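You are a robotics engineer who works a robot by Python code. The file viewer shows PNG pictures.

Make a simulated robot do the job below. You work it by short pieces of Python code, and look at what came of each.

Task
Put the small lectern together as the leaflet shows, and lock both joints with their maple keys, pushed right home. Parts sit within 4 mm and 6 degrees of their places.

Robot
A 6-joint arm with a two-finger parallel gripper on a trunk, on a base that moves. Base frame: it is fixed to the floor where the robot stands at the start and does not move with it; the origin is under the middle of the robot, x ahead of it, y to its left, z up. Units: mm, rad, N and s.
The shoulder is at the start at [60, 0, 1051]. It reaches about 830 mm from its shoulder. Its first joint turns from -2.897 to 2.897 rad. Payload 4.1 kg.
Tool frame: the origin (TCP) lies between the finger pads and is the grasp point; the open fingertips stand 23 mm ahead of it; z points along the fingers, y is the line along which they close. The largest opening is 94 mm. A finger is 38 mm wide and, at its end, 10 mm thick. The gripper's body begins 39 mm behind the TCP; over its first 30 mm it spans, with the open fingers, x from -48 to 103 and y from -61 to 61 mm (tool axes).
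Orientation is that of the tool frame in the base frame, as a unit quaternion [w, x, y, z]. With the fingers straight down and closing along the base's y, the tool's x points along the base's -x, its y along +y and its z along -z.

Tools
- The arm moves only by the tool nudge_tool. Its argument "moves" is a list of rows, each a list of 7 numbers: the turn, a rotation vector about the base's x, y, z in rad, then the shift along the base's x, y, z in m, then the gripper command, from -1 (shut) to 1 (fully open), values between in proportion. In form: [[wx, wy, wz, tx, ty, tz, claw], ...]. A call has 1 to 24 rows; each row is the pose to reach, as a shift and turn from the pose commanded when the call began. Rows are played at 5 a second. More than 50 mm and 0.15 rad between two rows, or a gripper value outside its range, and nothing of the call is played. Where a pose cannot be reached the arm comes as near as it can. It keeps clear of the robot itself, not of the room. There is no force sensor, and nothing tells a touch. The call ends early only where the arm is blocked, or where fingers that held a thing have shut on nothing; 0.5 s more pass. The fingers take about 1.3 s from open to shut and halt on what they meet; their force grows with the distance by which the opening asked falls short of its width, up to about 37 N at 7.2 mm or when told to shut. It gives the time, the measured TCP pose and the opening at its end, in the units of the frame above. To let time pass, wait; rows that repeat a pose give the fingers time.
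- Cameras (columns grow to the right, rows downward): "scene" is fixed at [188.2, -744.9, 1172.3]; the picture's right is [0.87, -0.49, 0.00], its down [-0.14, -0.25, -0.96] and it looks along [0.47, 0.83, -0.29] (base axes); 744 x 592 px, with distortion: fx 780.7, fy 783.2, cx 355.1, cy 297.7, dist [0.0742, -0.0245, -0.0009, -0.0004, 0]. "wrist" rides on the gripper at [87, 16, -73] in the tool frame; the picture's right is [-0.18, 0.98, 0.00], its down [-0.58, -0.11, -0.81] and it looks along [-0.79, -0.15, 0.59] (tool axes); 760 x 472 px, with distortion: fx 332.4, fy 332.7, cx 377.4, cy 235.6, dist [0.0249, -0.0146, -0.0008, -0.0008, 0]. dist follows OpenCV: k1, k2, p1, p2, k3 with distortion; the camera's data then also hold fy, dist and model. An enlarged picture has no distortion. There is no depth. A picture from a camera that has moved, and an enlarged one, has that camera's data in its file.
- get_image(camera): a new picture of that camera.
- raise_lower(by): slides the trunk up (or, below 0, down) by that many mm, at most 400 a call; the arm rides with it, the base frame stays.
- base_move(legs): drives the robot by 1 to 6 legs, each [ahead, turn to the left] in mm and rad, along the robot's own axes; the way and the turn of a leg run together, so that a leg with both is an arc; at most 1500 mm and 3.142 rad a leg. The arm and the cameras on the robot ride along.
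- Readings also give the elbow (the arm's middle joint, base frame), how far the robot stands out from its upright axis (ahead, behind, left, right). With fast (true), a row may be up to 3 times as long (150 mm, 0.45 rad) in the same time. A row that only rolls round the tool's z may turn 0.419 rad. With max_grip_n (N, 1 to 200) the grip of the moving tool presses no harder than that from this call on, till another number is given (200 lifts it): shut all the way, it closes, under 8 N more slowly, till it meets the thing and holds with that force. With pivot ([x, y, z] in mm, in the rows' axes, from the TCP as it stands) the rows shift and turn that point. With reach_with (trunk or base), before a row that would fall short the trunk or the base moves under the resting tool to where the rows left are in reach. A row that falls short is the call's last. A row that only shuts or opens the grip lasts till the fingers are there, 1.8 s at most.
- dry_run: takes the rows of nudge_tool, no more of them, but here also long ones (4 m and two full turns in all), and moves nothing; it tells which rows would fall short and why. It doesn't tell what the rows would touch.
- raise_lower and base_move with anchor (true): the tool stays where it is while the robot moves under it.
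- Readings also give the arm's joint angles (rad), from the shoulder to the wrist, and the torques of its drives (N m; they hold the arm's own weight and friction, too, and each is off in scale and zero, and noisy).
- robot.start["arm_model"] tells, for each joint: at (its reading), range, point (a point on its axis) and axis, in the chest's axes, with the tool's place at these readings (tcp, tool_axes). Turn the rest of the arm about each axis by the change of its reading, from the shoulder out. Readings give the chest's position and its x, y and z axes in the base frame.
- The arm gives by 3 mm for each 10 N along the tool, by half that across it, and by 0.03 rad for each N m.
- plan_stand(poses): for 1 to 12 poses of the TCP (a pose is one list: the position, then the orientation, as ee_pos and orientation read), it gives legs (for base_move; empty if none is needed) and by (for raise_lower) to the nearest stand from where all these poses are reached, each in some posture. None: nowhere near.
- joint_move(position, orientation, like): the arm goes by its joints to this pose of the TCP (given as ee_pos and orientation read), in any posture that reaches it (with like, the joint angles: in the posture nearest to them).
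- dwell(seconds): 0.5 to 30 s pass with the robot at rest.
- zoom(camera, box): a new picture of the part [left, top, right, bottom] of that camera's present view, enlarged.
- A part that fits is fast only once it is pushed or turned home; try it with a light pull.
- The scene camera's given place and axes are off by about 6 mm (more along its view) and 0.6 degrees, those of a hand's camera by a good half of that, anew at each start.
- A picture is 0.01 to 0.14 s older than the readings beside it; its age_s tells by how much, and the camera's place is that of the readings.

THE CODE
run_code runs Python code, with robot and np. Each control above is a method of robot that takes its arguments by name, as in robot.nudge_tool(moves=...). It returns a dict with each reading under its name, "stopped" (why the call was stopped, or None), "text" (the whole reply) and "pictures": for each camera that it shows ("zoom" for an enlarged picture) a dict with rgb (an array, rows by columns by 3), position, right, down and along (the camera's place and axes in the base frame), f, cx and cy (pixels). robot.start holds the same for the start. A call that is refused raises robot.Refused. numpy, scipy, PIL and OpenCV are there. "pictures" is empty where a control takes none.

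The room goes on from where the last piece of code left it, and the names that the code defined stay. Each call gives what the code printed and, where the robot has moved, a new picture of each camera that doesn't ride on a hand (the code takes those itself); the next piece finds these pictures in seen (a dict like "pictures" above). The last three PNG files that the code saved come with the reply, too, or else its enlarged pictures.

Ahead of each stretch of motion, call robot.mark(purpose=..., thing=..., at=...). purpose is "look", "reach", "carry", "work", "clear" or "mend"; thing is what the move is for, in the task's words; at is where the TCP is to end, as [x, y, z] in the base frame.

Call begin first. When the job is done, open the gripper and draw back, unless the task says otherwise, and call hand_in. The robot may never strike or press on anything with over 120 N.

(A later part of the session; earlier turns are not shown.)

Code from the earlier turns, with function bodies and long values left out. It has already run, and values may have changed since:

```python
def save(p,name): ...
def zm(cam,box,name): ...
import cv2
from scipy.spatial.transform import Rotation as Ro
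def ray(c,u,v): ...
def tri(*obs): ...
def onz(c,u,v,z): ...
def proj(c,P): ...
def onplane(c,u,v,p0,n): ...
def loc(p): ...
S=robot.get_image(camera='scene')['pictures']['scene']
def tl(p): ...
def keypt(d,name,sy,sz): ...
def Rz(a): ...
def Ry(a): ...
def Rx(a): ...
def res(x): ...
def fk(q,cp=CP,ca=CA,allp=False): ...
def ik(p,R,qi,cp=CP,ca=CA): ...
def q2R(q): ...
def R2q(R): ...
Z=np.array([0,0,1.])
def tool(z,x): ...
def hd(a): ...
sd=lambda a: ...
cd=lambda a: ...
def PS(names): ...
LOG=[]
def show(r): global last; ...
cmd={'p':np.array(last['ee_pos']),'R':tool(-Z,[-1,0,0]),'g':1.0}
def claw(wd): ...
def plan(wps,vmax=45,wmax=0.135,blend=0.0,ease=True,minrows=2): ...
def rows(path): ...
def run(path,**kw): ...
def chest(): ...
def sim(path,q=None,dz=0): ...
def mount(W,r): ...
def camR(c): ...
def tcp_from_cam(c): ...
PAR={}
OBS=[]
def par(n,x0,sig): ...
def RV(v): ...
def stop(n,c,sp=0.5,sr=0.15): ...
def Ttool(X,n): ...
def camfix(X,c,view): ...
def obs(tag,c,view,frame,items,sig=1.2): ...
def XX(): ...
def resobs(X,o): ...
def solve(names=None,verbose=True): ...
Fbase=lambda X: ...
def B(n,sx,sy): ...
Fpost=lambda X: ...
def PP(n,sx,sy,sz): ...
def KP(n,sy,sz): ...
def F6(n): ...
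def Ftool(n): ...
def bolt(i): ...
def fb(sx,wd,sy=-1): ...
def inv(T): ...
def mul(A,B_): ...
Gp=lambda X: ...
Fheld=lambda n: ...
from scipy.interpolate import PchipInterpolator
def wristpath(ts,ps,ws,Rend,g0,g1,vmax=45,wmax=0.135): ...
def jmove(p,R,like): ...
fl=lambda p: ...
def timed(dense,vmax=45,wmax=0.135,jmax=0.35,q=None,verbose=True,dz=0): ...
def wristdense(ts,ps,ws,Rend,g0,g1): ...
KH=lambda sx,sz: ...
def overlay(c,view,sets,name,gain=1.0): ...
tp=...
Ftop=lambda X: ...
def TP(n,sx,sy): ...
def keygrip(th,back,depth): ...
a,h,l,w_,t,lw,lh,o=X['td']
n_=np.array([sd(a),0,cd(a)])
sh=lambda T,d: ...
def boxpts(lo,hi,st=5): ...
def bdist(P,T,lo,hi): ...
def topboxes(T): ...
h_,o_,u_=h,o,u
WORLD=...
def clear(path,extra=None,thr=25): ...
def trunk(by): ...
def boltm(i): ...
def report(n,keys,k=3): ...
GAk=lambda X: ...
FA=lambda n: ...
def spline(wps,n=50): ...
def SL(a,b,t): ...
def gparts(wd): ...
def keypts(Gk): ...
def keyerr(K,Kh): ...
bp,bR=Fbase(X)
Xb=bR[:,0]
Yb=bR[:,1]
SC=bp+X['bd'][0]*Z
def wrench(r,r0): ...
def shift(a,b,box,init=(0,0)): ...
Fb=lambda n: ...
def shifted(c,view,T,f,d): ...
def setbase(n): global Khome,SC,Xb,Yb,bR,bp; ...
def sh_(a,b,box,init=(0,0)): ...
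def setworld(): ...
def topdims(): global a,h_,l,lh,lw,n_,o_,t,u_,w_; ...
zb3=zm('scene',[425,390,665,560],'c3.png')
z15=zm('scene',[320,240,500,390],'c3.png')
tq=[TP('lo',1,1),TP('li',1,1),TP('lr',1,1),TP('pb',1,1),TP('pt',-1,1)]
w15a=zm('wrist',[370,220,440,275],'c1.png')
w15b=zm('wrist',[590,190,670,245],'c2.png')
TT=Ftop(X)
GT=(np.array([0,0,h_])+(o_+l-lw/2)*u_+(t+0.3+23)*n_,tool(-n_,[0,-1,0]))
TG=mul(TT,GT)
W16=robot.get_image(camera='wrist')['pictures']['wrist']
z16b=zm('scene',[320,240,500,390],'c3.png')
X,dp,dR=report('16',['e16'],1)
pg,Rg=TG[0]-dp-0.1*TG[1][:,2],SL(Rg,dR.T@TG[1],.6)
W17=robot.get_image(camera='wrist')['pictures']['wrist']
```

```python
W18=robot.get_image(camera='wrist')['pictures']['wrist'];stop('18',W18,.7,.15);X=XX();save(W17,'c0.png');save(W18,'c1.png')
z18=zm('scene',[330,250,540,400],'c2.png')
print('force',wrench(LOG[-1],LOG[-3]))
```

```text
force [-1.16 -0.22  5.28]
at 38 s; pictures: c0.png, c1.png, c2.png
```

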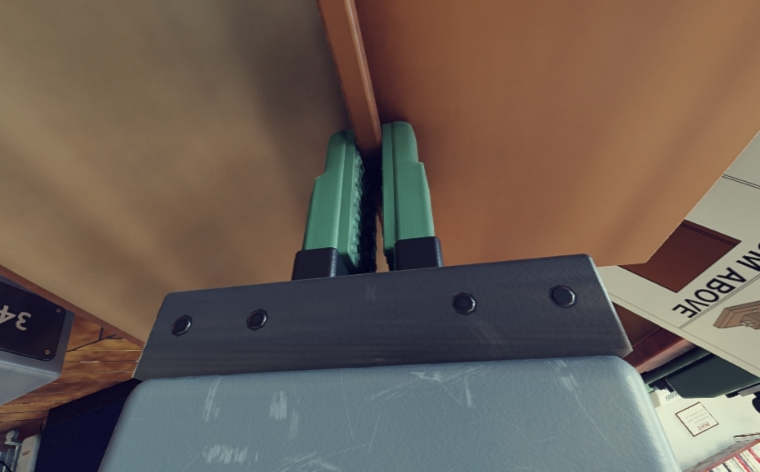

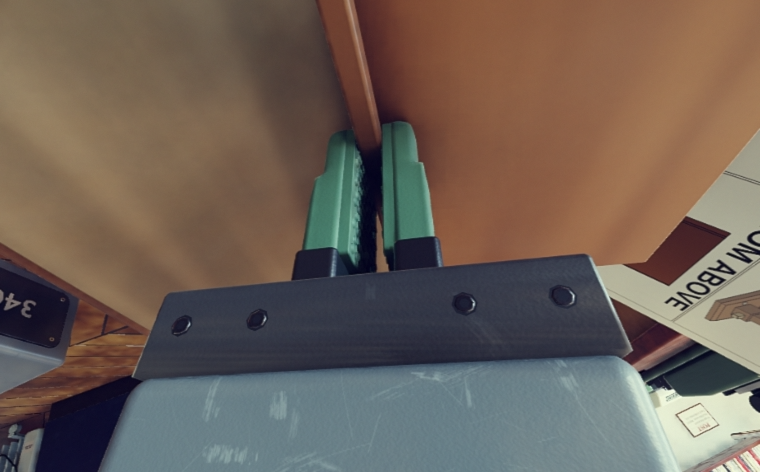

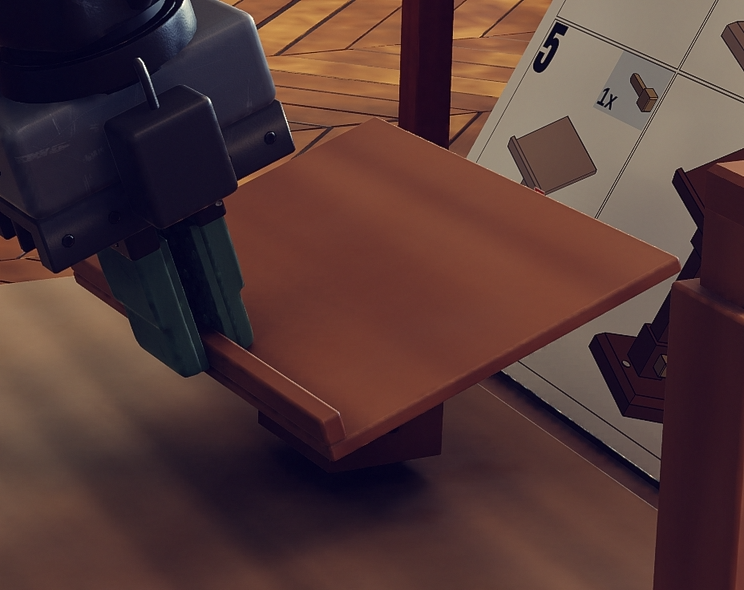

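```python
w18b=zm('wrist',[605,230,685,285],'c2.png')
GT0=inv(GT);par('tg',np.zeros(6),[1,2,1.5,.5,1.5,.3])
GTk=lambda X:mul(GT0,(X['tg'][:3],RV(X['tg'][3:])))
FT=lambda n:(lambda X:mul(Ttool(X,n),GTk(X)))
X=XX();overlay(w18b,'18',[(FT('18')(X),tq[4:],'cyan')],'c2.png',1.1)
z18b=zm('scene',[395,338,465,388],'c3.png')
overlay(z18b,'S',[(FT('18')(X),tq[:4]+[TP('blk',1,1),TP('blk',-1,1),TP('blk',1,-1)],'cyan')],'c3.png',1.8)
for k in ('tblk','plate','ledge'): WORLD.pop(k)
lb=onz(camfix(X,S,'S'),613,447,781);lt=onplane(camfix(X,S,'S'),744,225,lb,Yb);print('leaflet',bR.T@(lb-bp),bR.T@(lt-bp))
lu=(lt-lb)/np.linalg.norm(lt-lb);WORLD['leaf']=((lb,np.stack([lu,Yb,np.cross(lu,Yb)],1)),[0,0,-5],[330,450,0])
def toppts(Gt): return np.vstack([boxpts(lo,hi,6)@T[1].T+T[0] for T,lo,hi in topboxes(Gt).values()])
Tophome=(SC+100*Z,bR)
sag=(np.zeros(3),Ry(0.9))
def topdense(T0,T1,Gt,n=60):
    rv=Ro.from_matrix(T1[1]@T0[1].T);yaw=np.degrees(np.arctan2(*(rv.as_matrix()[[1,0],0])))%360;rest=Ro.from_matrix(Rz(-yaw)@rv.as_matrix()).as_rotvec();print('yaw',yaw)
    P=PchipInterpolator([0,.3,.65,.93,1],[T0[0],[712,-45,T1[0][2]+10],[680,-170,T1[0][2]+14],T1[0]+[1,5,9],T1[0]]);out=[]
    for s in np.linspace(0,1,n+1)[1:]:
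        k=min(1,s/.97);T=mul((P(s),Rz(yaw*k)@Ro.from_rotvec(rest*k).as_matrix()@T0[1]),inv(Gt));out.append((T[0],T[1],-1))
    return out
sv=dict(cmd);cmd['p']=cmd['p']+170*Z
Gt=mul(GT0,(np.array([0,0,-1.1]),Ry(-0.9)))
path=timed(topdense(mul((cmd['p'],cmd['R']),Gt),(Tophome[0]+44*Z-[1,0,0],Tophome[1]),Gt),wmax=0.145,dz=170)
clear(path,{'w':8,'top':toppts(Gt)},40);print(len(path))
cmd.update(sv)
print(robot.dry_run(moves=rows([(p-170*Z,R,g) for p,R,g in path]))['text'])
```

```text
[[382.8, 275.8]]
[[278.7, 266.2], [333.3, 236.5], [354.8, 303.8], [315.0, 378.4], [303.2, 413.1], [634.7, 354.9], [88.8, 261.7]]
leaflet [133.2   58.22 -10.3 ] [267.22  58.22 218.02]
yaw 175.7064958269105
[ 666.   27. 1041.] [ 0.34 -0.   -0.94] [-0.07  0.15  0.    2.1  -0.02  0.55  1.68]
[ 662.    7. 1049.] [ 0.33  0.05 -0.94] [0.01 0.13 0.   2.1  0.12 0.57 1.36]
[ 660.  -13. 1055.] [ 0.32  0.09 -0.94] [0.09 0.12 0.   2.09 0.23 0.62 1.05]
[ 660.  -34. 1061.] [ 0.31  0.14 -0.94] [0.17 0.13 0.   2.06 0.32 0.68 0.78]
[ 661.  -54. 1066.] [ 0.29  0.18 -0.94] [0.24 0.15 0.   2.02 0.38 0.76 0.54]
[ 663.  -75. 1070.] [ 0.26  0.22 -0.94] [0.3  0.19 0.   1.97 0.41 0.85 0.33]
[ 666.  -95. 1072.] [ 0.23  0.25 -0.94] [0.36 0.23 0.   1.9  0.43 0.93 0.14]
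[ 669. -115. 1073.] [ 0.19  0.29 -0.94] [ 0.4   0.29  0.    1.82  0.42  1.01 -0.03]
[ 674. -136. 1074.] [ 0.15  0.31 -0.94] [ 0.44  0.35  0.    1.73  0.41  1.1  -0.19]
[ 679. -156. 1074.] [ 0.1   0.33 -0.94] [ 0.48  0.41  0.    1.64  0.39  1.19 -0.33]
[ 684. -176. 1075.] [ 0.05  0.34 -0.94] [ 0.5   0.48  0.    1.53  0.36  1.28 -0.47]
[ 690. -194. 1075.] [ 0.01  0.35 -0.94] [ 0.52  0.55  0.    1.43  0.33  1.36 -0.6 ]
[ 696. -210. 1076.] [-0.04  0.34 -0.94] [ 0.54  0.62  0.    1.31  0.29  1.45 -0.72]
[ 702. -225. 1076.] [-0.09  0.33 -0.94] [ 0.54  0.69  0.    1.2   0.26  1.53 -0.85]
[ 708. -236. 1076.] [-0.14  0.32 -0.94] [ 0.54  0.75  0.    1.09  0.22  1.6  -0.97]
[ 713. -246. 1076.] [-0.18  0.3  -0.94] [ 0.54  0.82  0.    0.98  0.18  1.67 -1.1 ]
[ 718. -256. 1075.] [-0.22  0.27 -0.94] [ 0.54  0.88  0.    0.87  0.13  1.74 -1.23]
[ 722. -264. 1074.] [-0.26  0.24 -0.94] [ 0.53  0.94  0.    0.77  0.09  1.79 -1.36]
[ 725. -270. 1073.] [-0.29  0.2  -0.94] [ 0.52  0.98  0.    0.69  0.04  1.84 -1.49]
[ 728. -272. 1072.] [-0.32  0.15 -0.94] [ 0.51  1.01  0.    0.64 -0.01  1.86 -1.63]
[ 730. -270. 1071.] [-0.34  0.11 -0.94] [ 0.49  1.01  0.    0.64 -0.05  1.85 -1.75]
[ 732. -266. 1068.] [-0.35  0.07 -0.94] [ 0.47  1.    0.    0.68 -0.08  1.82 -1.85]
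[ 732. -266. 1061.] [-0.35  0.06 -0.94] [ 0.47  0.99  0.    0.71 -0.09  1.8  -1.88]
15 [(34.1, 'top', 'tenon')]
16 [(26.0, 'top', 'tenon')]
17 [(24.6, 'top', 'tenon')]
18 [(23.6, 'top', 'tenon')]
19 [(22.4, 'top', 'tenon')]
20 [(20.9, 'top', 'tenon')]
21 [(18.2, 'top', 'tenon')]
22 [(11.7, 'top', 'tenon')]
23
every row is in reach
at 38 s; pictures: scene, c2.png, c3.png
```

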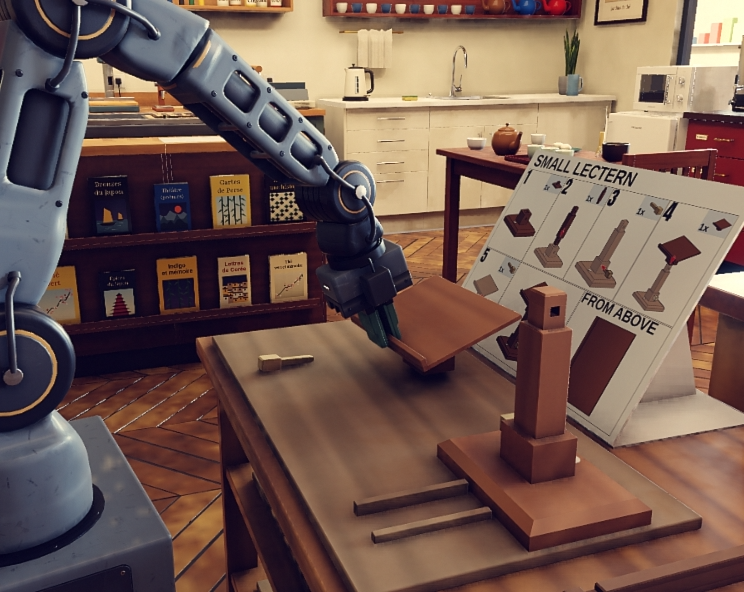

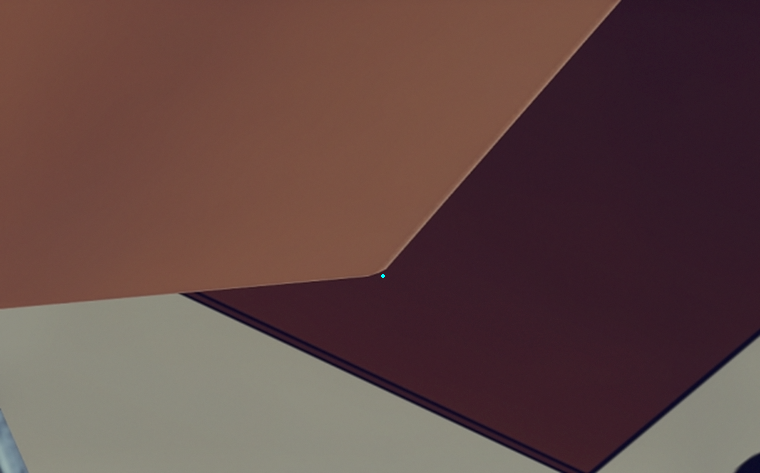

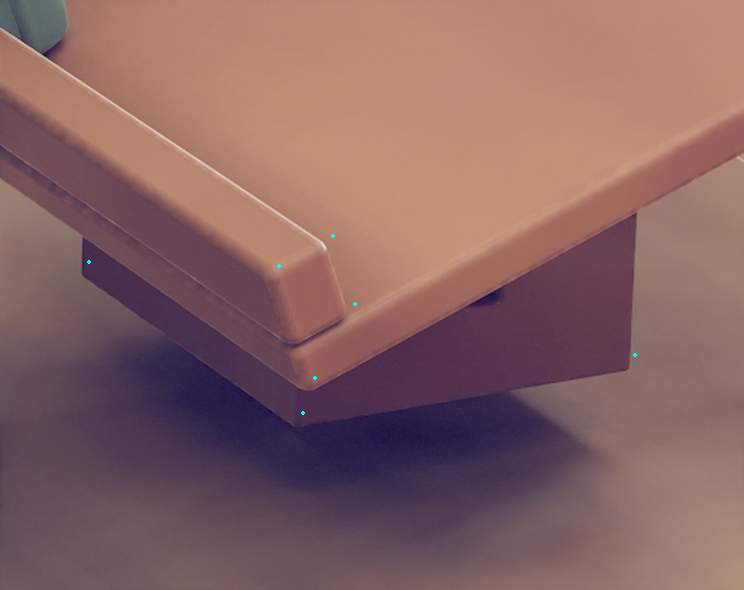

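```python
robot.mark(purpose='carry',thing='lectern top',at=fl(path[-1][0]))
r=trunk(170)
w19b=zm('wrist',[605,230,685,285],'c2.png')
```

```text
t: 40.9
ee_pos: [668.4, 37.9, 1037.3]
orientation: [0.126, 0.726, 0.667, 0.113]
grip_width: 7.5
joint angles: [-0.112, 0.175, 0.0, 2.091, -0.133, 0.545, 1.873]
joint torques: [-1.05, -16.03, 0.17, -7.82, -0.11, -0.65, 0.09]
elbow: [329.8, 9.5, 1392.8]
trunk travel left (down, up): [-521.0, 69.0]
robot x, y, heading: [178.4, -0.6, -0.002]
stands out: [523.0, 255.0, 272.0, 268.0]
chest position: [181.0, 0.7, 1091.0]
chest axes: [[1.0, 0.0026, -0.0001], [-0.0026, 1.0, -0.0001], [0.0001, 0.0001, 1.0]]
stopped None | err [ 0.73  0.71 -0.36] [-0.43  0.16  0.16]
at 41 s; pictures: scene, c2.png
```

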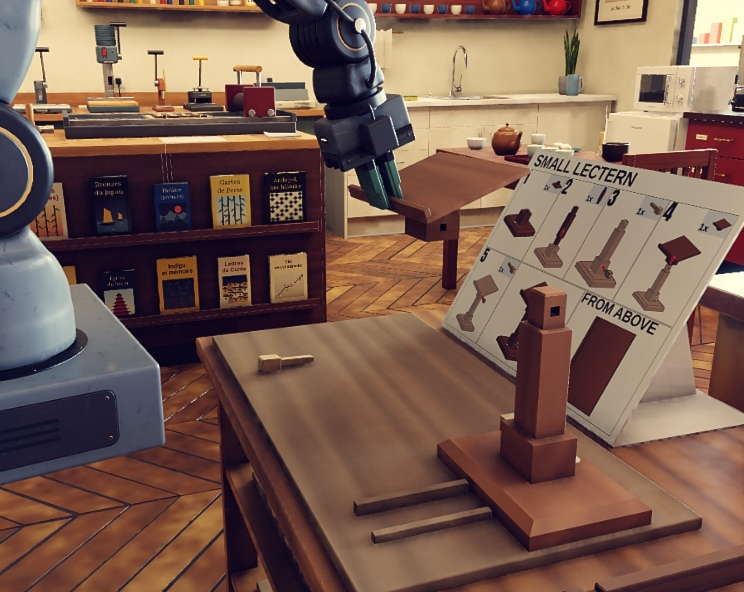

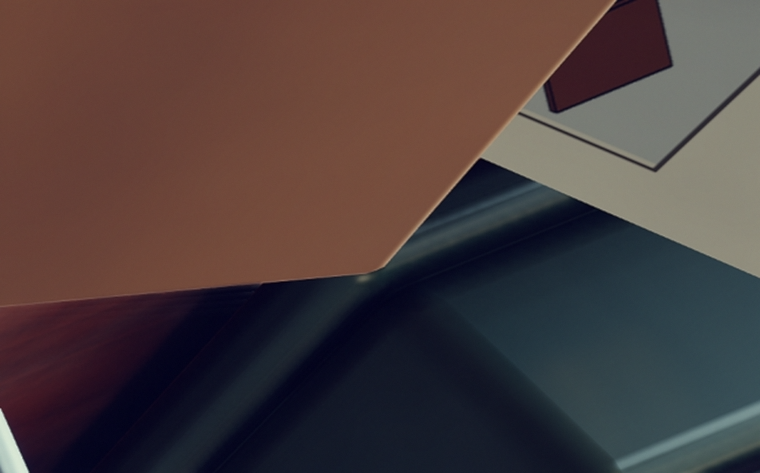

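```python
W19=robot.get_image(camera='wrist')['pictures']['wrist'];stop('19',W19,.7,.15)
w19b=zm('wrist',[605,230,685,285],'c0.png')
obs('w18b',w18b,'18',FT('18'),[(TP('pt',-1,1),379,273)],2.5)
obs('z18b',z18b,'S',FT('18'),[(TP('blk',1,1),298,427),(TP('blk',-1,1),630,370),(TP('blk',1,-1),82,274),(TP('pb',1,1),308,391),(TP('li',1,1),324,244),(TP('lr',1,1),346,316)],2.5)
obs('z18',z18,'S',Ftool('18'),[(boltm(3),68,240.5),(boltm(0),269.5,138)],1)
solve(['e18','tg'],verbose=False);X=XX();print(X['tg'],X['e18'])
z19=zm('scene',[395,195,470,255],'c1.png');z19g=zm('scene',[305,85,445,215],'c2.png');w19=zm('wrist',[290,0,420,160],'c3.png')
TH=lambda sx,sz:(lambda X:(sx*4.5,X['bd'][2],16+sz*4.5))
overlay(z19,'S',[(FT('19')(X),[TP('blk',1,1),TP('blk',-1,1),TP('blk',1,-1),TH(1,1),TH(-1,1),TH(-1,-1),TH(1,-1)],'cyan')],'c1.png',1.6)
overlay(z19g,'S',[(Ttool(X,'19'),[boltm(3),boltm(2),boltm(0)],'red')],'c2.png',1.6)
def ledgept(y,s=0): return lambda X:np.array([0,y,h_])+(o_+l-s)*u_+(t+lh-.8)*n_
overlay(w19,'19',[(FT('19')(X),[ledgept(y) for y in (-15,-25,-35,-45,-55)],'cyan')],'c3.png',1.2)
```

```text
[ 0.08  0.33 -0.28  0.14 -0.24 -0.1 ] [-0.92  0.07 -1.27 -0.01 -0.04 -0.04]
[[323.7, 464.6], [647.1, 432.9], [113.3, 381.6], [460.7, 285.0], [525.1, 279.3], [522.4, 352.5], [458.1, 358.5]]
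[[255.7, 349.4], [318.9, 320.8], [530.4, 225.1]]
[[395.8, 446.9], [374.8, 374.0], [350.4, 289.2], [321.7, 189.5], [287.5, 70.6]]
at 41 s; pictures: c1.png, c2.png, c3.png
```

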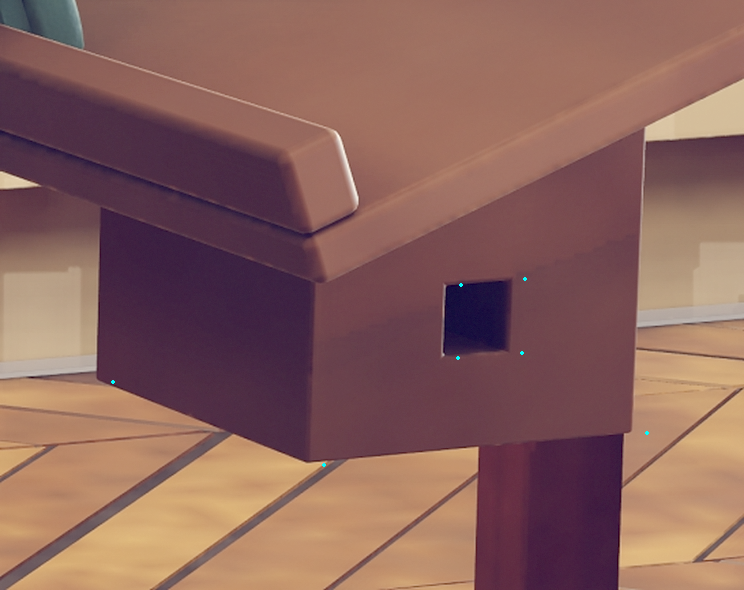

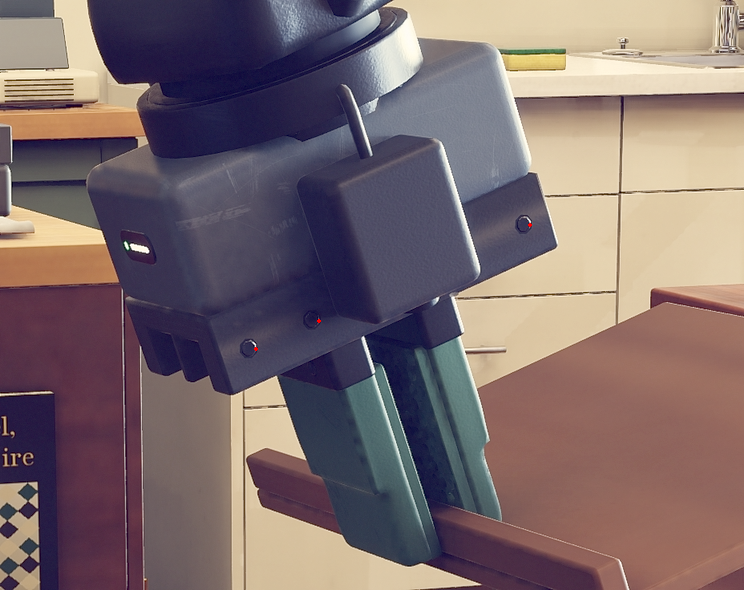

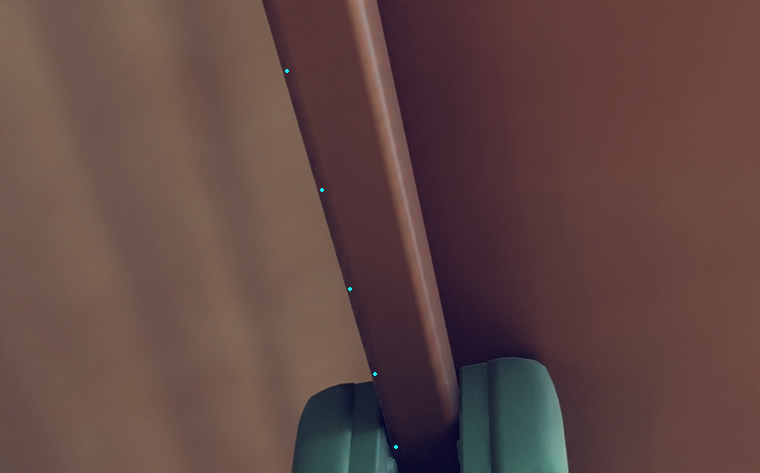

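```python
obs('z19',z19,'S',FT('19'),[(TP('blk',1,1),309,462),(TP('blk',-1,1),632,432),(TP('blk',1,-1),97,380),(TH(1,1),445,283),(TH(-1,1),512,277),(TH(-1,-1),509,351),(TH(1,-1),442,357)],2)
obs('z19g',z19g,'S',Ftool('19'),[(boltm(3),248.5,348),(boltm(2),312,319.5),(boltm(0),524,224)],1)
obs('w19b',w19b,'19',FT('19'),[(TP('pt',-1,1),379,271)],2.5)
solve(['e18','e19','tg'],verbose=False);X,dp,dR=report('19',['tg','e19'])
Gt=GTk(X)
path=timed(topdense(mul((cmd['p'],cmd['R']),Gt),(Tophome[0]+44*Z-[1,0,0],Tophome[1]),Gt),wmax=0.145,verbose=False)
clear(path,{'w':8,'top':toppts(Gt)},20)
robot.mark(purpose='carry',thing='lectern top',at=fl(path[-1][0]-44*Z))
r=run(path)
```

```text
{'tg': array([ 0.28,  0.32, -0.27,  0.14, -0.29, -0.04]), 'e19': array([-1.52,  0.68,  0.3 , -0.  ,  0.04, -0.  ])}
{'z19': 0.9, 'z19g': 0.2, 'w19b': 0.7}
true - cmd [ 0.83  0.91 -1.79] [-0.28  0.02  0.21]
yaw 175.74253363425416
21 [(18.2, 'top', 'tenon')]
22 [(11.7, 'top', 'tenon')]
t: 45.9
ee_pos: [731.6, -266.2, 1060.6]
orientation: [-0.113, -0.638, 0.751, 0.131]
grip_width: 7.5
joint angles: [0.466, 0.974, 0.0, 0.728, -0.105, 1.773, -1.874]
joint torques: [-1.15, -27.82, 0.18, -6.91, -0.35, 0.65, 0.17]
elbow: [493.2, -122.6, 1234.5]
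joints allow a turn about the tool's z of: [4.887, -1.047]
trunk travel left (down, up): [-521.0, 69.0]
robot x, y, heading: [178.4, -0.6, -0.002]
stands out: [671.0, 255.0, 272.0, 385.0]
chest position: [180.9, 0.5, 1091.1]
chest axes: [[1.0, 0.0026, -0.0001], [-0.0026, 1.0, 0.0001], [0.0001, -0.0001, 1.0]]
stopped None | err [ 0.9  -0.73 -0.68] [-0.04 -0.19  0.03]
at 46 s; pictures: scene
```

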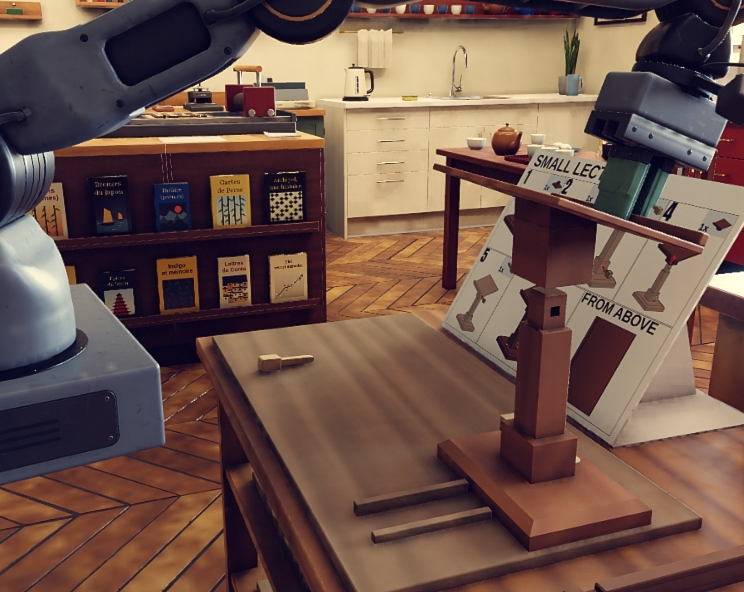

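```python
W20=robot.get_image(camera='wrist')['pictures']['wrist'];stop('20',W20,.7,.15);X=XX()
w20b=zm('wrist',[605,230,685,285],'c0.png');save(W20,'c3.png')
z20=zm('scene',[490,215,625,345],'c1.png');z20g=zm('scene',[545,50,715,215],'c2.png')
Tposthome=(SC+50*Z,np.stack([Z,Yb,-Xb],1))
overlay(z20,'S',[(FT('20')(X),[TP('blk',-1,1),TP('blk',-1,-1),TP('blk',1,-1)],'cyan'),(Tposthome,tp,'red')],'c1.png',1.6)
overlay(z20g,'S',[(Ttool(X,'20'),[bolt(i) for i in range(4)],'red')],'c2.png',1.6)
```

```text
[[165.7, 262.0], [320.2, 332.9], [530.9, 309.5]]
[[344.1, 418.2], [384.6, 413.3], [381.2, 458.2], [340.8, 463.3], [306.9, 524.6], [406.0, 511.5], [238.5, 487.1], [317.6, 373.2], [417.9, 361.6]]
[[392.3, 281.9], [450.2, 307.1], [585.8, 366.3], [639.4, 389.7]]
at 46 s; pictures: c3.png, c1.png, c2.png
```

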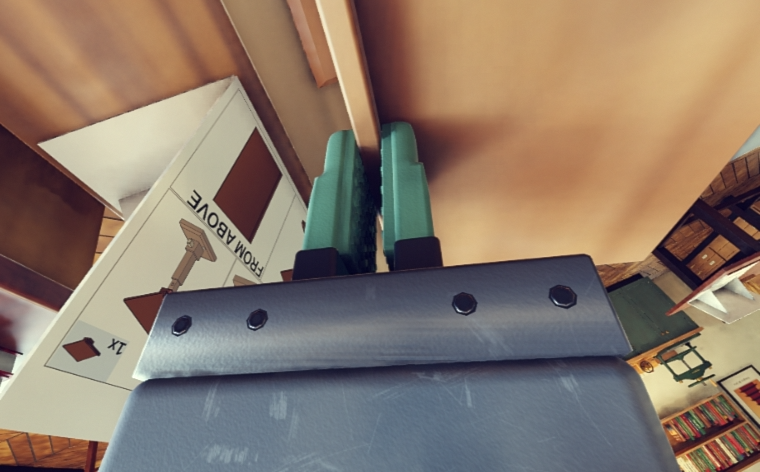

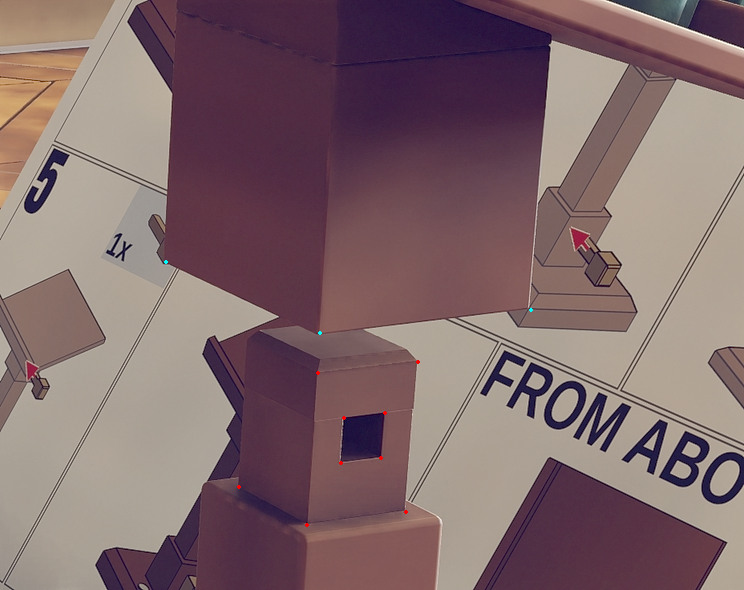

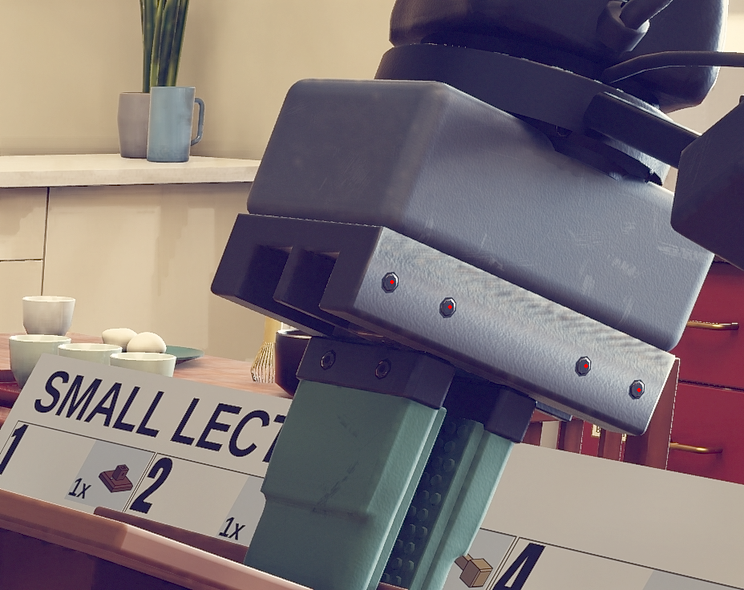

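```python
w20=zm('wrist',[270,0,370,100],'c1.png')
overlay(w20,'20',[(Fb('base3')(X),[B('bt',1,1),B('bb',1,1),B('bi',1,1)],'cyan')],'c1.png',0.9)
overlay(w20b,'20',[(FT('20')(X),tq[4:],'cyan')],'c2.png',1.0)
z20c=zm('scene',[425,150,720,300],'c3.png')
overlay(z20c,'S',[(FT('20')(X),[TP('pt',-1,1),TP('pb',-1,1),TP('pt',-1,-1),TP('pb',1,-1),TP('lo',1,-1)],'cyan')],'c3.png',1.4)
```

```text
[[374.5, 425.4], [359.9, 396.6], [410.5, 387.8]]
[[379.0, 272.0]]
[[25.7, 136.3], [21.0, 149.8], [347.6, 220.5], [703.7, 368.8], [722.4, 323.1]]
at 46 s; pictures: c1.png, c2.png, c3.png
```

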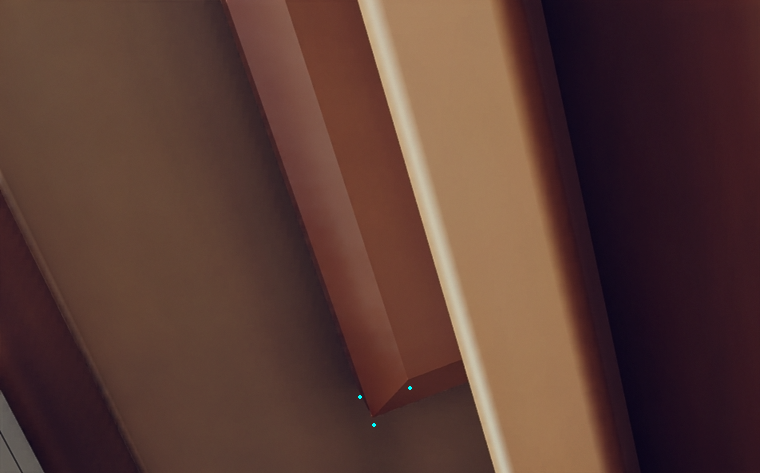

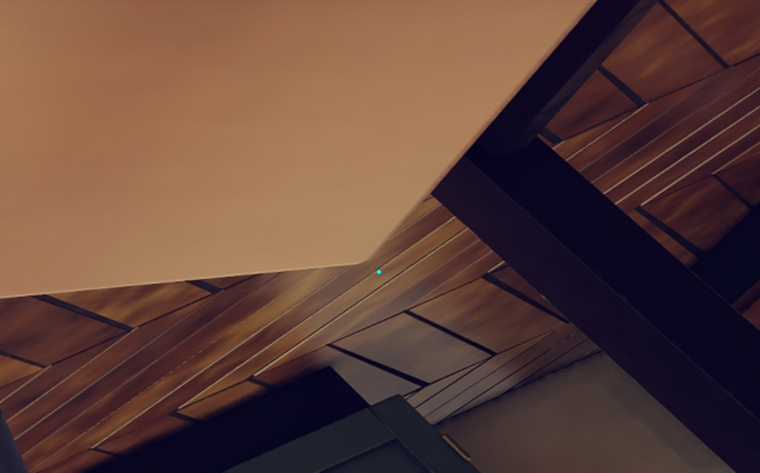

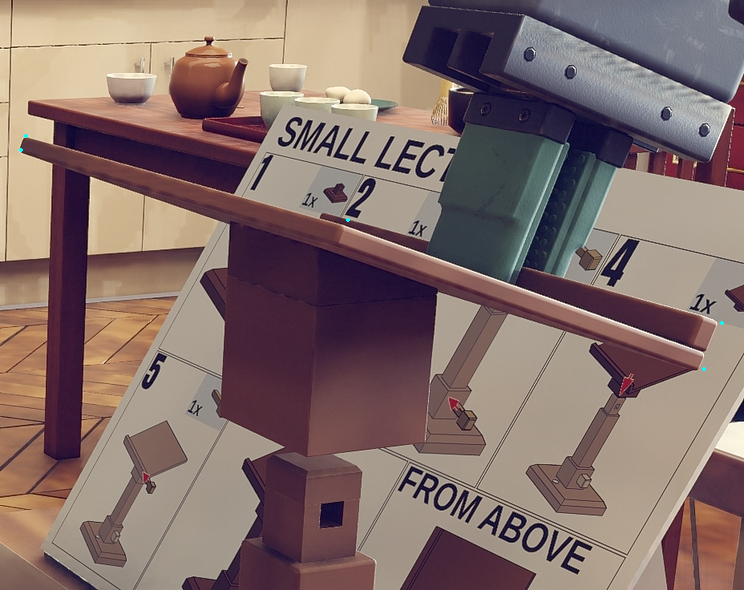

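```python
par('creep',[0,0,0,0],[.7,.2,.3,.1])
PIV=np.array([0,0,18.])
def GT2(X):
    c=X['creep'];R=RV([c[0],c[1],0]);return mul((PIV-R@PIV+[c[3],0,c[2]],R),GTk(X))
FT2=lambda n:(lambda X:mul(Ttool(X,n),GT2(X)))
obs('w20',w20,'20',Fb('base3'),[(B('bt',1,1),373,417),(B('bi',1,1),407,379)],1.5)
obs('w20b',w20b,'20',FT2('20'),[(TP('pt',-1,1),368,262)],2)
obs('z20',z20,'S',FT2('20'),[(TP('blk',-1,1),165,262),(TP('blk',-1,-1),321,334),(TP('blk',1,-1),530,309)],1.2)
obs('z20g',z20g,'S',Ftool('20'),[(bolt(0),390.5,282),(bolt(1),448,307),(bolt(2),583.5,366),(bolt(3),637,389),(fb(1,7.5,1),382,368),(fb(-1,7.5,1),328,360)],1)
obs('z20c',z20c,'S',FT2('20'),[(TP('pt',-1,1),25,138),(TP('pb',-1,1),21,151),(TP('pt',-1,-1),345,224),(TP('pb',1,-1),700,368),(TP('lo',1,-1),718,322)],1.2)
solve(verbose=False);X,dp,dR=report('20',['mat','base3','td','tg','creep','e20','sc','wm'],8)
setbase('base3');setworld();topdims();Tophome=(SC+100*Z,bR)
T=mul(inv(Tophome),FT2('20')(X));print(T[0],np.degrees(Ro.from_matrix(T[1]).as_rotvec()),PAR['e20']['sd'])
```

```text
{'mat': array([791.54]), 'base3': array([ 662.31, -254.06,   -9.38]), 'td': array([ 19.89,  60.77,  69.78, 100.12,   5.77,   7.6 ,   9.53,  -1.8 ]), 'tg': array([ 0.6 ,  0.61, -0.07,  0.13, -0.29, -0.  ]), 'creep': array([ 0.47, -0.04, -0.07, -0.04]), 'e20': array([ 0.27,  0.83,  0.1 ,  0.12, -0.03,  0.  ]), 'sc': array([ 5.86,  3.24,  0.54,  0.21, -0.02, -0.01]), 'wm': array([ 1.29, -0.01, -2.39,  0.02, -0.42,  0.06])}
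{'z19': 0.8, 'z19g': 0.2, 'w19b': 1.7, 'w20': 0.8, 'w20b': 1.4, 'z20': 0.6, 'z20g': 0.4, 'z20c': 0.5}
true - cmd [ 1.85 -0.46 -0.71] [ 0.07 -0.01 -0.07]
[ 1.61  0.36 42.79] [ 0.11 -0.46 -0.02] [0.42 0.4  0.25 0.08 0.08 0.1 ]
at 46 s; pictures: none, as the robot has not moved
```

```python
Tth=mul(Tophome,inv(GT2(X)));pt_,Rt_=Tth[0]-dp+0.3*Xb,dR.T@Tth[1]
robot.mark(purpose='carry',thing='lectern top',at=fl(Tth[0]))
r=run([(pt_+d*Z,Rt_,-1) for d in (38,33.5)])
```

```text
t: 46.5
ee_pos: [731.6, -265.5, 1051.5]
orientation: [-0.115, -0.638, 0.749, 0.138]
grip_width: 7.5
joint angles: [0.466, 0.983, 0.0, 0.745, -0.103, 1.759, -1.874]
joint torques: [-0.77, -28.09, 0.26, -6.92, -0.25, 0.66, 0.14]
elbow: [491.7, -125.6, 1233.1]
joints allow a turn about the tool's z of: [4.887, -1.047]
trunk travel left (down, up): [-521.0, 69.0]
robot x, y, heading: [178.4, -0.6, -0.002]
stands out: [672.0, 255.0, 272.0, 384.0]
chest position: [180.9, 0.6, 1091.1]
chest axes: [[1.0, 0.0026, 0.0], [-0.0026, 1.0, 0.0], [0.0, 0.0, 1.0]]
stopped None | err [1.7  0.06 0.08] [0.48 0.05 0.1 ]
at 47 s; pictures: scene
```

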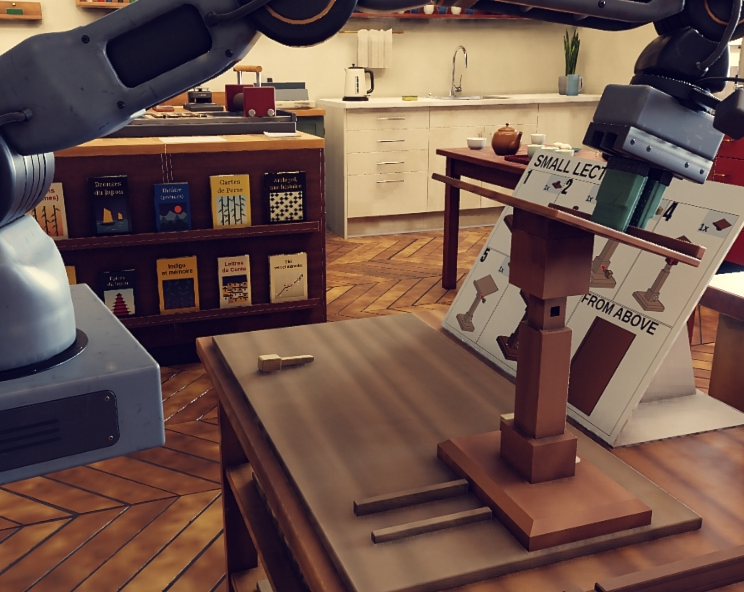

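```python
W21=robot.get_image(camera='wrist')['pictures']['wrist'];stop('21',W21,.7,.15);X=XX()
z21=zm('scene',[490,215,625,345],'c1.png');z21g=zm('scene',[545,50,715,215],'c2.png');w21=zm('wrist',[270,0,370,100],'c3.png')
def track(tag0,c1,view1,frame1,tag1,hw=14):
    """carry hand-picked points of an earlier picture over to a new one by patch matching"""
    X=XX();o=[o for o in OBS if o[0]==tag0][-1];_,c0,v0,f0,items,sig=o;T1=frame1(X);cc1=camfix(X,c1,view1);out=[]
    g=lambda c:cv2.cvtColor(c['rgb'],cv2.COLOR_RGB2GRAY).astype(np.float32)**.7
    A,Bm=g(c0),g(c1)
    for f,u,v in items:
        pu,pv=proj(cc1,T1[0]+T1[1]@np.array(f(X) if callable(f) else f))[0];sr=18
        if not(hw<pu<Bm.shape[1]-hw and hw<pv<Bm.shape[0]-hw): continue
        m=cv2.matchTemplate(cv2.getRectSubPix(Bm,(2*(hw+sr)+1,)*2,(float(pu),float(pv))),cv2.getRectSubPix(A,(2*hw+1,)*2,(float(u),float(v))),cv2.TM_CCOEFF_NORMED)
        m=cv2.resize(m,None,fx=5,fy=5,interpolation=cv2.INTER_CUBIC);j,i=np.unravel_index(m.argmax(),m.shape);du,dv=(i-2)/5-sr,(j-2)/5-sr
        print(tag1,round(du,1),round(dv,1),round(float(m.max()),2))
        if m.max()>.8: out.append((f,pu+du,pv+dv))
    if out: obs(tag1,c1,view1,frame1,out,sig)
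track('z20g',z21g,'S',Ftool('21'),'z21g');track('w20',w21,'21',Fb('base3'),'w21')
solve(['e21'],verbose=False);X,dp,dR=report('21',['e21'],2)
T=mul(inv(Tophome),FT2('21')(X));print(T[0],np.degrees(Ro.from_matrix(T[1]).as_rotvec()))
overlay(z21,'S',[(FT2('21')(X),[TP('blk',-1,1),TP('blk',-1,-1),TP('blk',1,-1)],'cyan')],'c1.png',1.6)
```

```text
z21g -3.0 -0.4 0.99
z21g -3.2 -0.6 0.97
z21g -3.2 -0.8 0.98
z21g -3.4 -1.2 0.97
z21g -4.0 -1.0 0.73
z21g -2.8 0.2 0.75
w21 1.4 -4.6 0.89
w21 -0.6 -5.6 0.99
{'e21': array([ 0.04,  0.84,  0.07,  0.  , -0.11, -0.02])}
{'z21g': 0.2, 'w21': 0.8}
true - cmd [ 1.25 -0.19 -0.87] [0.42 0.01 0.04]
[-0.43  0.41 33.44] [0.34 0.08 0.11]
[[153.3, 307.8], [306.9, 383.7], [516.1, 359.4]]
at 47 s; pictures: c2.png, c3.png, c1.png
```

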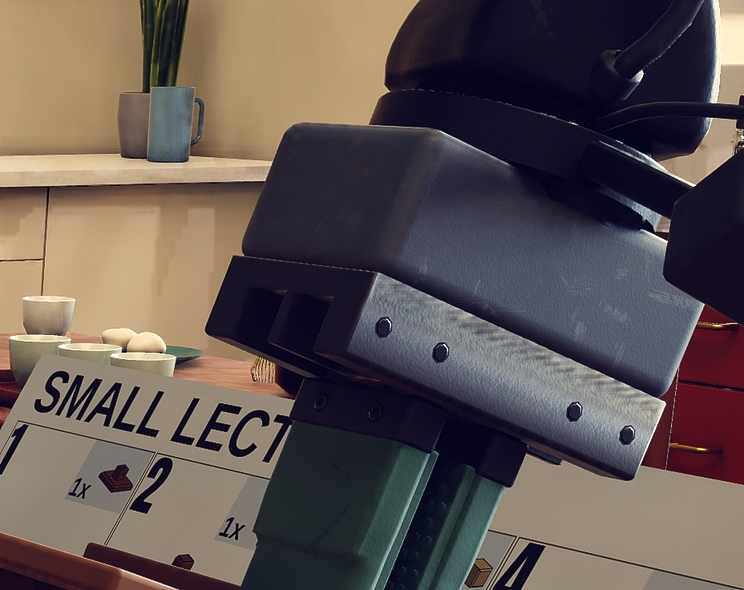

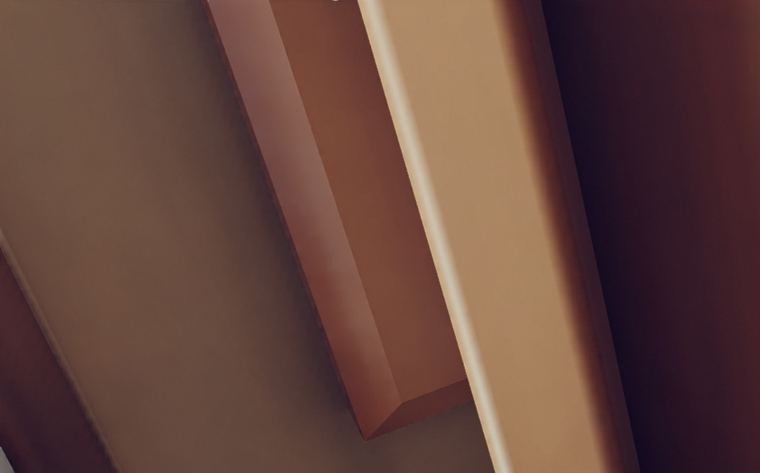

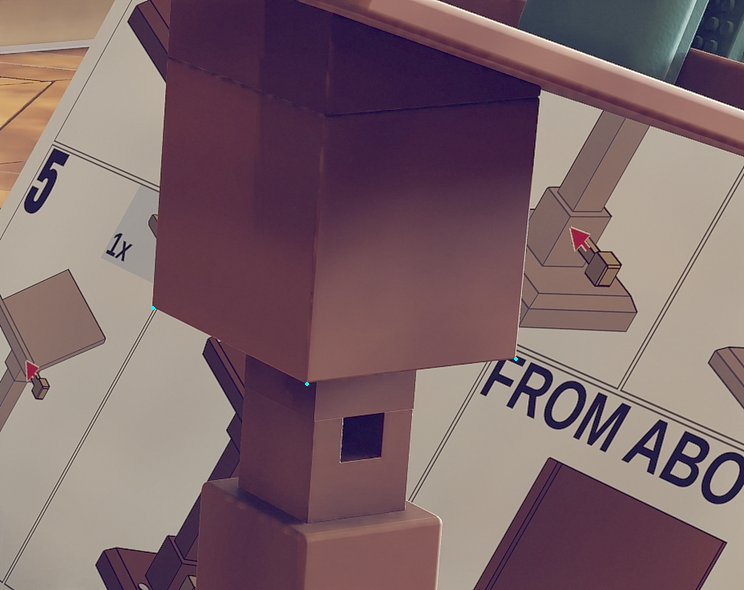

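```python
pt_,Rt_=Tth[0]-dp,SL(Rt_,dR.T@Tth[1],.7)
robot.mark(purpose='work',thing='lectern top',at=fl(Tth[0]))
r=run([(pt_+d*Z,Rt_,-1) for d in (31.5,29,25,19,13,7.5,3.5,1,-0.3)])
```

```text
t: 48.6
ee_pos: [731.8, -265.4, 1017.9]
orientation: [-0.118, -0.637, 0.75, 0.136]
grip_width: 7.5
joint angles: [0.464, 1.005, 0.0, 0.801, -0.108, 1.681, -1.862]
joint torques: [-1.17, -26.72, 0.2, -6.64, -0.22, 0.51, 0.08]
elbow: [493.7, -125.4, 1226.3]
joints allow a turn about the tool's z of: [4.712, -1.047]
trunk travel left (down, up): [-521.0, 69.0]
robot x, y, heading: [178.4, -0.6, -0.002]
stands out: [673.0, 255.0, 272.0, 385.0]
chest position: [180.8, 0.6, 1091.1]
chest axes: [[1.0, 0.0025, 0.0], [-0.0025, 1.0, 0.0], [0.0, 0.0, 1.0]]
stopped None | err [1.58 0.38 0.12] [0.3  0.18 0.09]
at 49 s; pictures: scene
```

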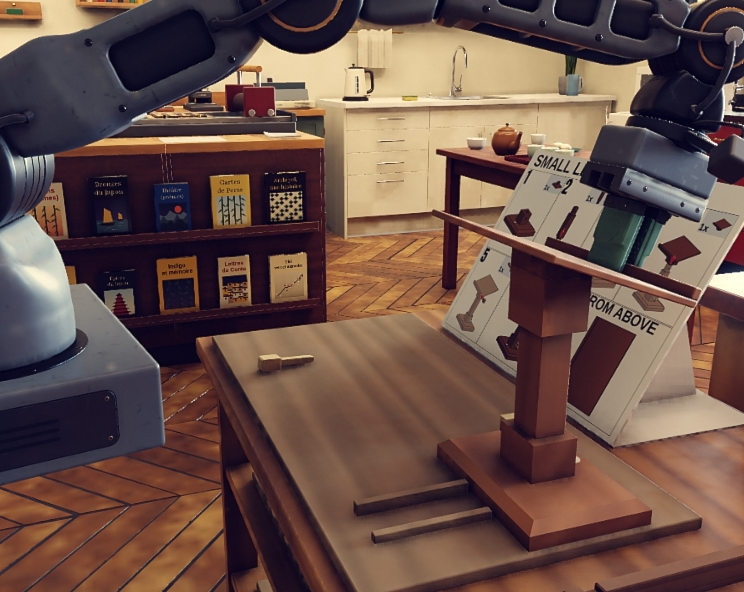

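```python
print('force',bR.T@wrench(LOG[-1],LOG[-2]))
W22=robot.get_image(camera='wrist')['pictures']['wrist'];stop('22',W22,.7,.15);X=XX()
z22=zm('scene',[490,240,610,350],'c1.png')
bk=[TP('blk',-1,1),TP('blk',-1,-1),TP('blk',1,-1)]
overlay(z22,'S',[(Tophome,bk,'cyan')],'c1.png',1.6)
zb4=zm('scene',[425,390,665,560],'c3.png')
for n,bx in (('--',(290,460,350,540)),('+-',(660,370,720,450)),('-+',(20,180,70,250))): print(n,sh_(zb3,zb4,bx))
```

```text
force [ 0.34  0.13 -2.03]
[[145.6, 423.0], [323.5, 523.6], [567.9, 490.5]]
-- (array([ 0.01, -0.03]), 1.0)
+- (array([0.04, 0.04]), 1.0)
-+ (array([-0.05, -0.35]), 0.993)
at 49 s; pictures: c1.png, c3.png
```

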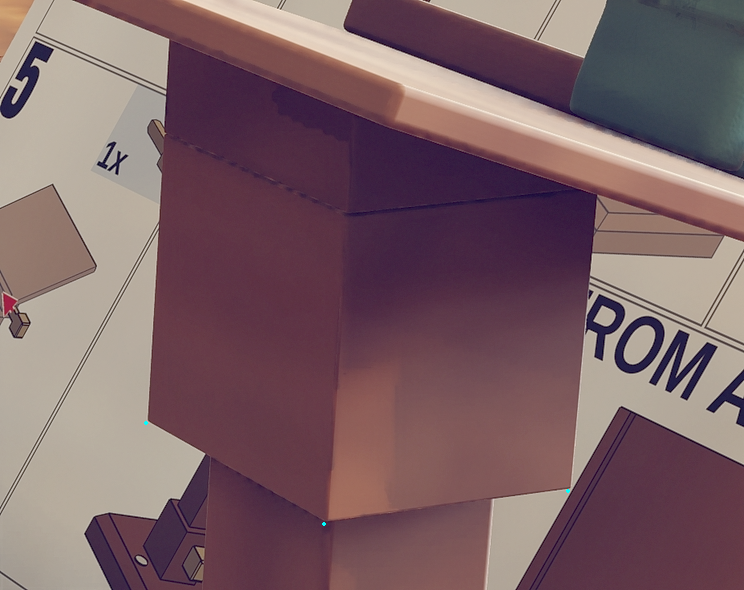

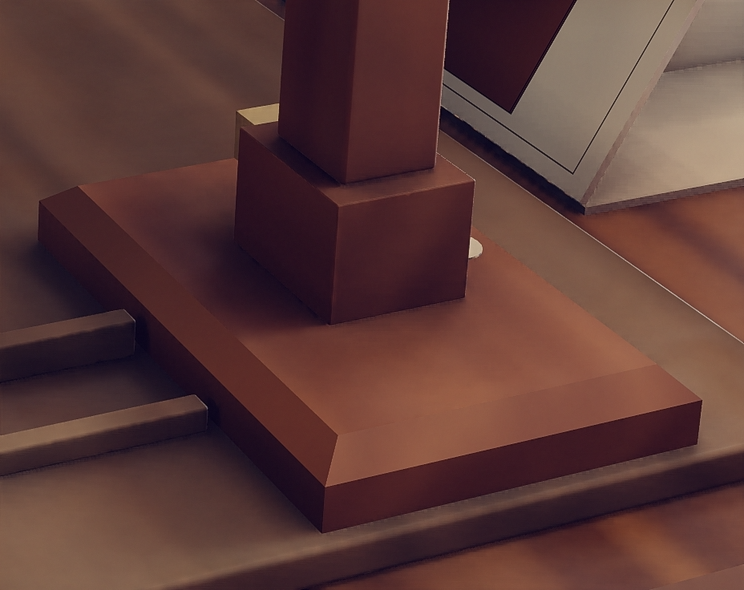

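```python
WORLD.pop('tenon');WORLD.update(topboxes(Tophome))
def setworld():
    for k in ('foot','foot2','sock','post','key1'): WORLD[k]=((bp,bR),)+WORLD[k][1:]
KB=F6('kB')(X);GB=keygrip(90,2.5,-5.5);TB=mul(KB,GB);print(TB)
K2home=(SC+116*Z+X['bd'][2]*Yb,np.stack([-Yb,Z,-Xb],1));TBh=mul(K2home,GB)
cp,ca=chest()
for dz in (-200,-240,-280):
    for n,T,wj in (('pick',TB,[0,1,.4]),('pre',sh(TBh,56*Yb),[2.7,1,-1.3]),('in',TBh,[2.5,1,-1.1])):
        q,e=ik(T[0],T[1],np.r_[0.2,.2,0,2,wj],cp+[0,0,dz],ca);print(dz,n,q,round(e,1))
clear([(TBh[0]+d*Yb,TBh[1],-1) for d in (56,25,0)],{'w':16})
DZ=260
prel=cmd['p'].copy();Rrel=cmd['R'];sv=dict(cmd);cmd.update(g=claw(24))
p1=timed(spline([(prel-32*Rrel[:,2]-4*Xb,Rrel,claw(24))]));clear(p1)
cmd.update(p=p1[-1][0])
p2=timed(spline([(np.array([715,-200,1088]),SL(Rrel,TB[1],.25),claw(28)),(TB[0]+(DZ+35)*Z-[1,0,0],TB[1],claw(36))]),wmax=.145);clear(p2,thr=35)
cmd.update(sv)
p1=[(prel,Rrel,claw(24))]+p1
print(robot.dry_run(moves=rows(p1+p2+[(TB[0]+DZ*Z,TB[1],0)]))['text'])
```

```text
(array([558.43, 140.3 , 818.39]), array([[-1.  ,  0.02, -0.09],
       [ 0.02,  1.  ,  0.  ],
       [ 0.09,  0.  , -1.  ]]))
-200 pick [-0.39  0.15  0.    2.14  0.06  0.93  0.37] 0.0
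-200 pre [ 0.46 -0.01  0.    2.46  2.77  0.91 -1.32] 0.0
-200 in [ 0.64  0.05  0.    2.39  2.55  0.96 -1.19] 0.0
-240 pick [-0.39  0.08  0.    2.09  0.06  1.05  0.38] 0.0
-240 pre [ 0.46 -0.11  0.    2.42  2.71  0.78 -1.24] 0.0
-240 in [ 0.64 -0.05  0.    2.35  2.48  0.85 -1.08] 0.0
-280 pick [-0.39  0.03  0.    2.02  0.05  1.17  0.38] 0.0
-280 pre [ 0.46 -0.19  0.    2.35  2.64  0.65 -1.14] 0.0
-280 in [ 0.64 -0.12  0.    2.29  2.39  0.74 -0.96] 0.0
0 [(16.2, 'body', 'plate'), (23.3, 'fing', 'plate')]
1 [(16.2, 'body', 'plate'), (23.3, 'fing', 'plate')]
2 [(2.4, 'fing', 'tblk'), (11.4, 'fing', 'post'), (16.2, 'body', 'plate'), (23.3, 'fing', 'plate')]
[ 734. -266. 1033.] [-0.35  0.05 -0.94] [ 0.47  1.01  0.    0.77 -0.1   1.72 -1.87]
[ 737. -267. 1048.] [-0.35  0.05 -0.94] [ 0.46  1.02  0.    0.69 -0.1   1.78 -1.87]
0 [(7.3, 'fing', 'ledge'), (15.2, 'fing', 'plate'), (21.6, 'fing', 'tblk')]
1 [(21.2, 'fing', 'ledge')]
[ 735. -257. 1058.] [-0.34  0.06 -0.94] [ 0.46  0.97  0.    0.76 -0.08  1.76 -1.79]
[ 727. -232. 1076.] [-0.31  0.07 -0.95] [ 0.43  0.85  0.    0.92 -0.05  1.7  -1.63]
[ 716. -203. 1087.] [-0.28  0.07 -0.96] [ 0.4   0.73  0.    1.08 -0.03  1.63 -1.46]
[ 704. -171. 1093.] [-0.26  0.08 -0.96] [ 0.36  0.62  0.    1.25 -0.    1.56 -1.28]
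[ 688. -135. 1099.] [-0.23  0.08 -0.97] [ 0.3   0.5   0.    1.41  0.02  1.48 -1.1 ]
[ 671.  -96. 1103.] [-0.2   0.07 -0.98] [ 0.24  0.39  0.    1.55  0.04  1.42 -0.9 ]
[ 653.  -57. 1107.] [-0.18  0.07 -0.98] [ 0.16  0.3   0.    1.68  0.05  1.36 -0.71]
[ 634.  -18. 1109.] [-0.16  0.06 -0.99] [ 0.08  0.21  0.    1.78  0.06  1.32 -0.52]
[ 616.   21. 1111.] [-0.14  0.05 -0.99] [-0.02  0.14  0.    1.86  0.07  1.28 -0.31]
[ 597.   59. 1112.] [-0.12  0.03 -0.99] [-0.13  0.08  0.    1.93  0.07  1.25 -0.1 ]
[ 578.   98. 1113.] [-0.1   0.02 -0.99] [-0.25  0.03  0.    1.97  0.06  1.23  0.13]
[ 564.  127. 1113.] [-0.09  0.01 -1.  ] [-0.34  0.01  0.    1.99  0.06  1.22  0.3 ]
[ 557.  140. 1113.] [-0.09  0.   -1.  ] [-0.39  0.01  0.    2.    0.05  1.21  0.39]
0 [(29.6, 'fing', 'ledge')]
every row is in reach
at 49 s; pictures: scene
```

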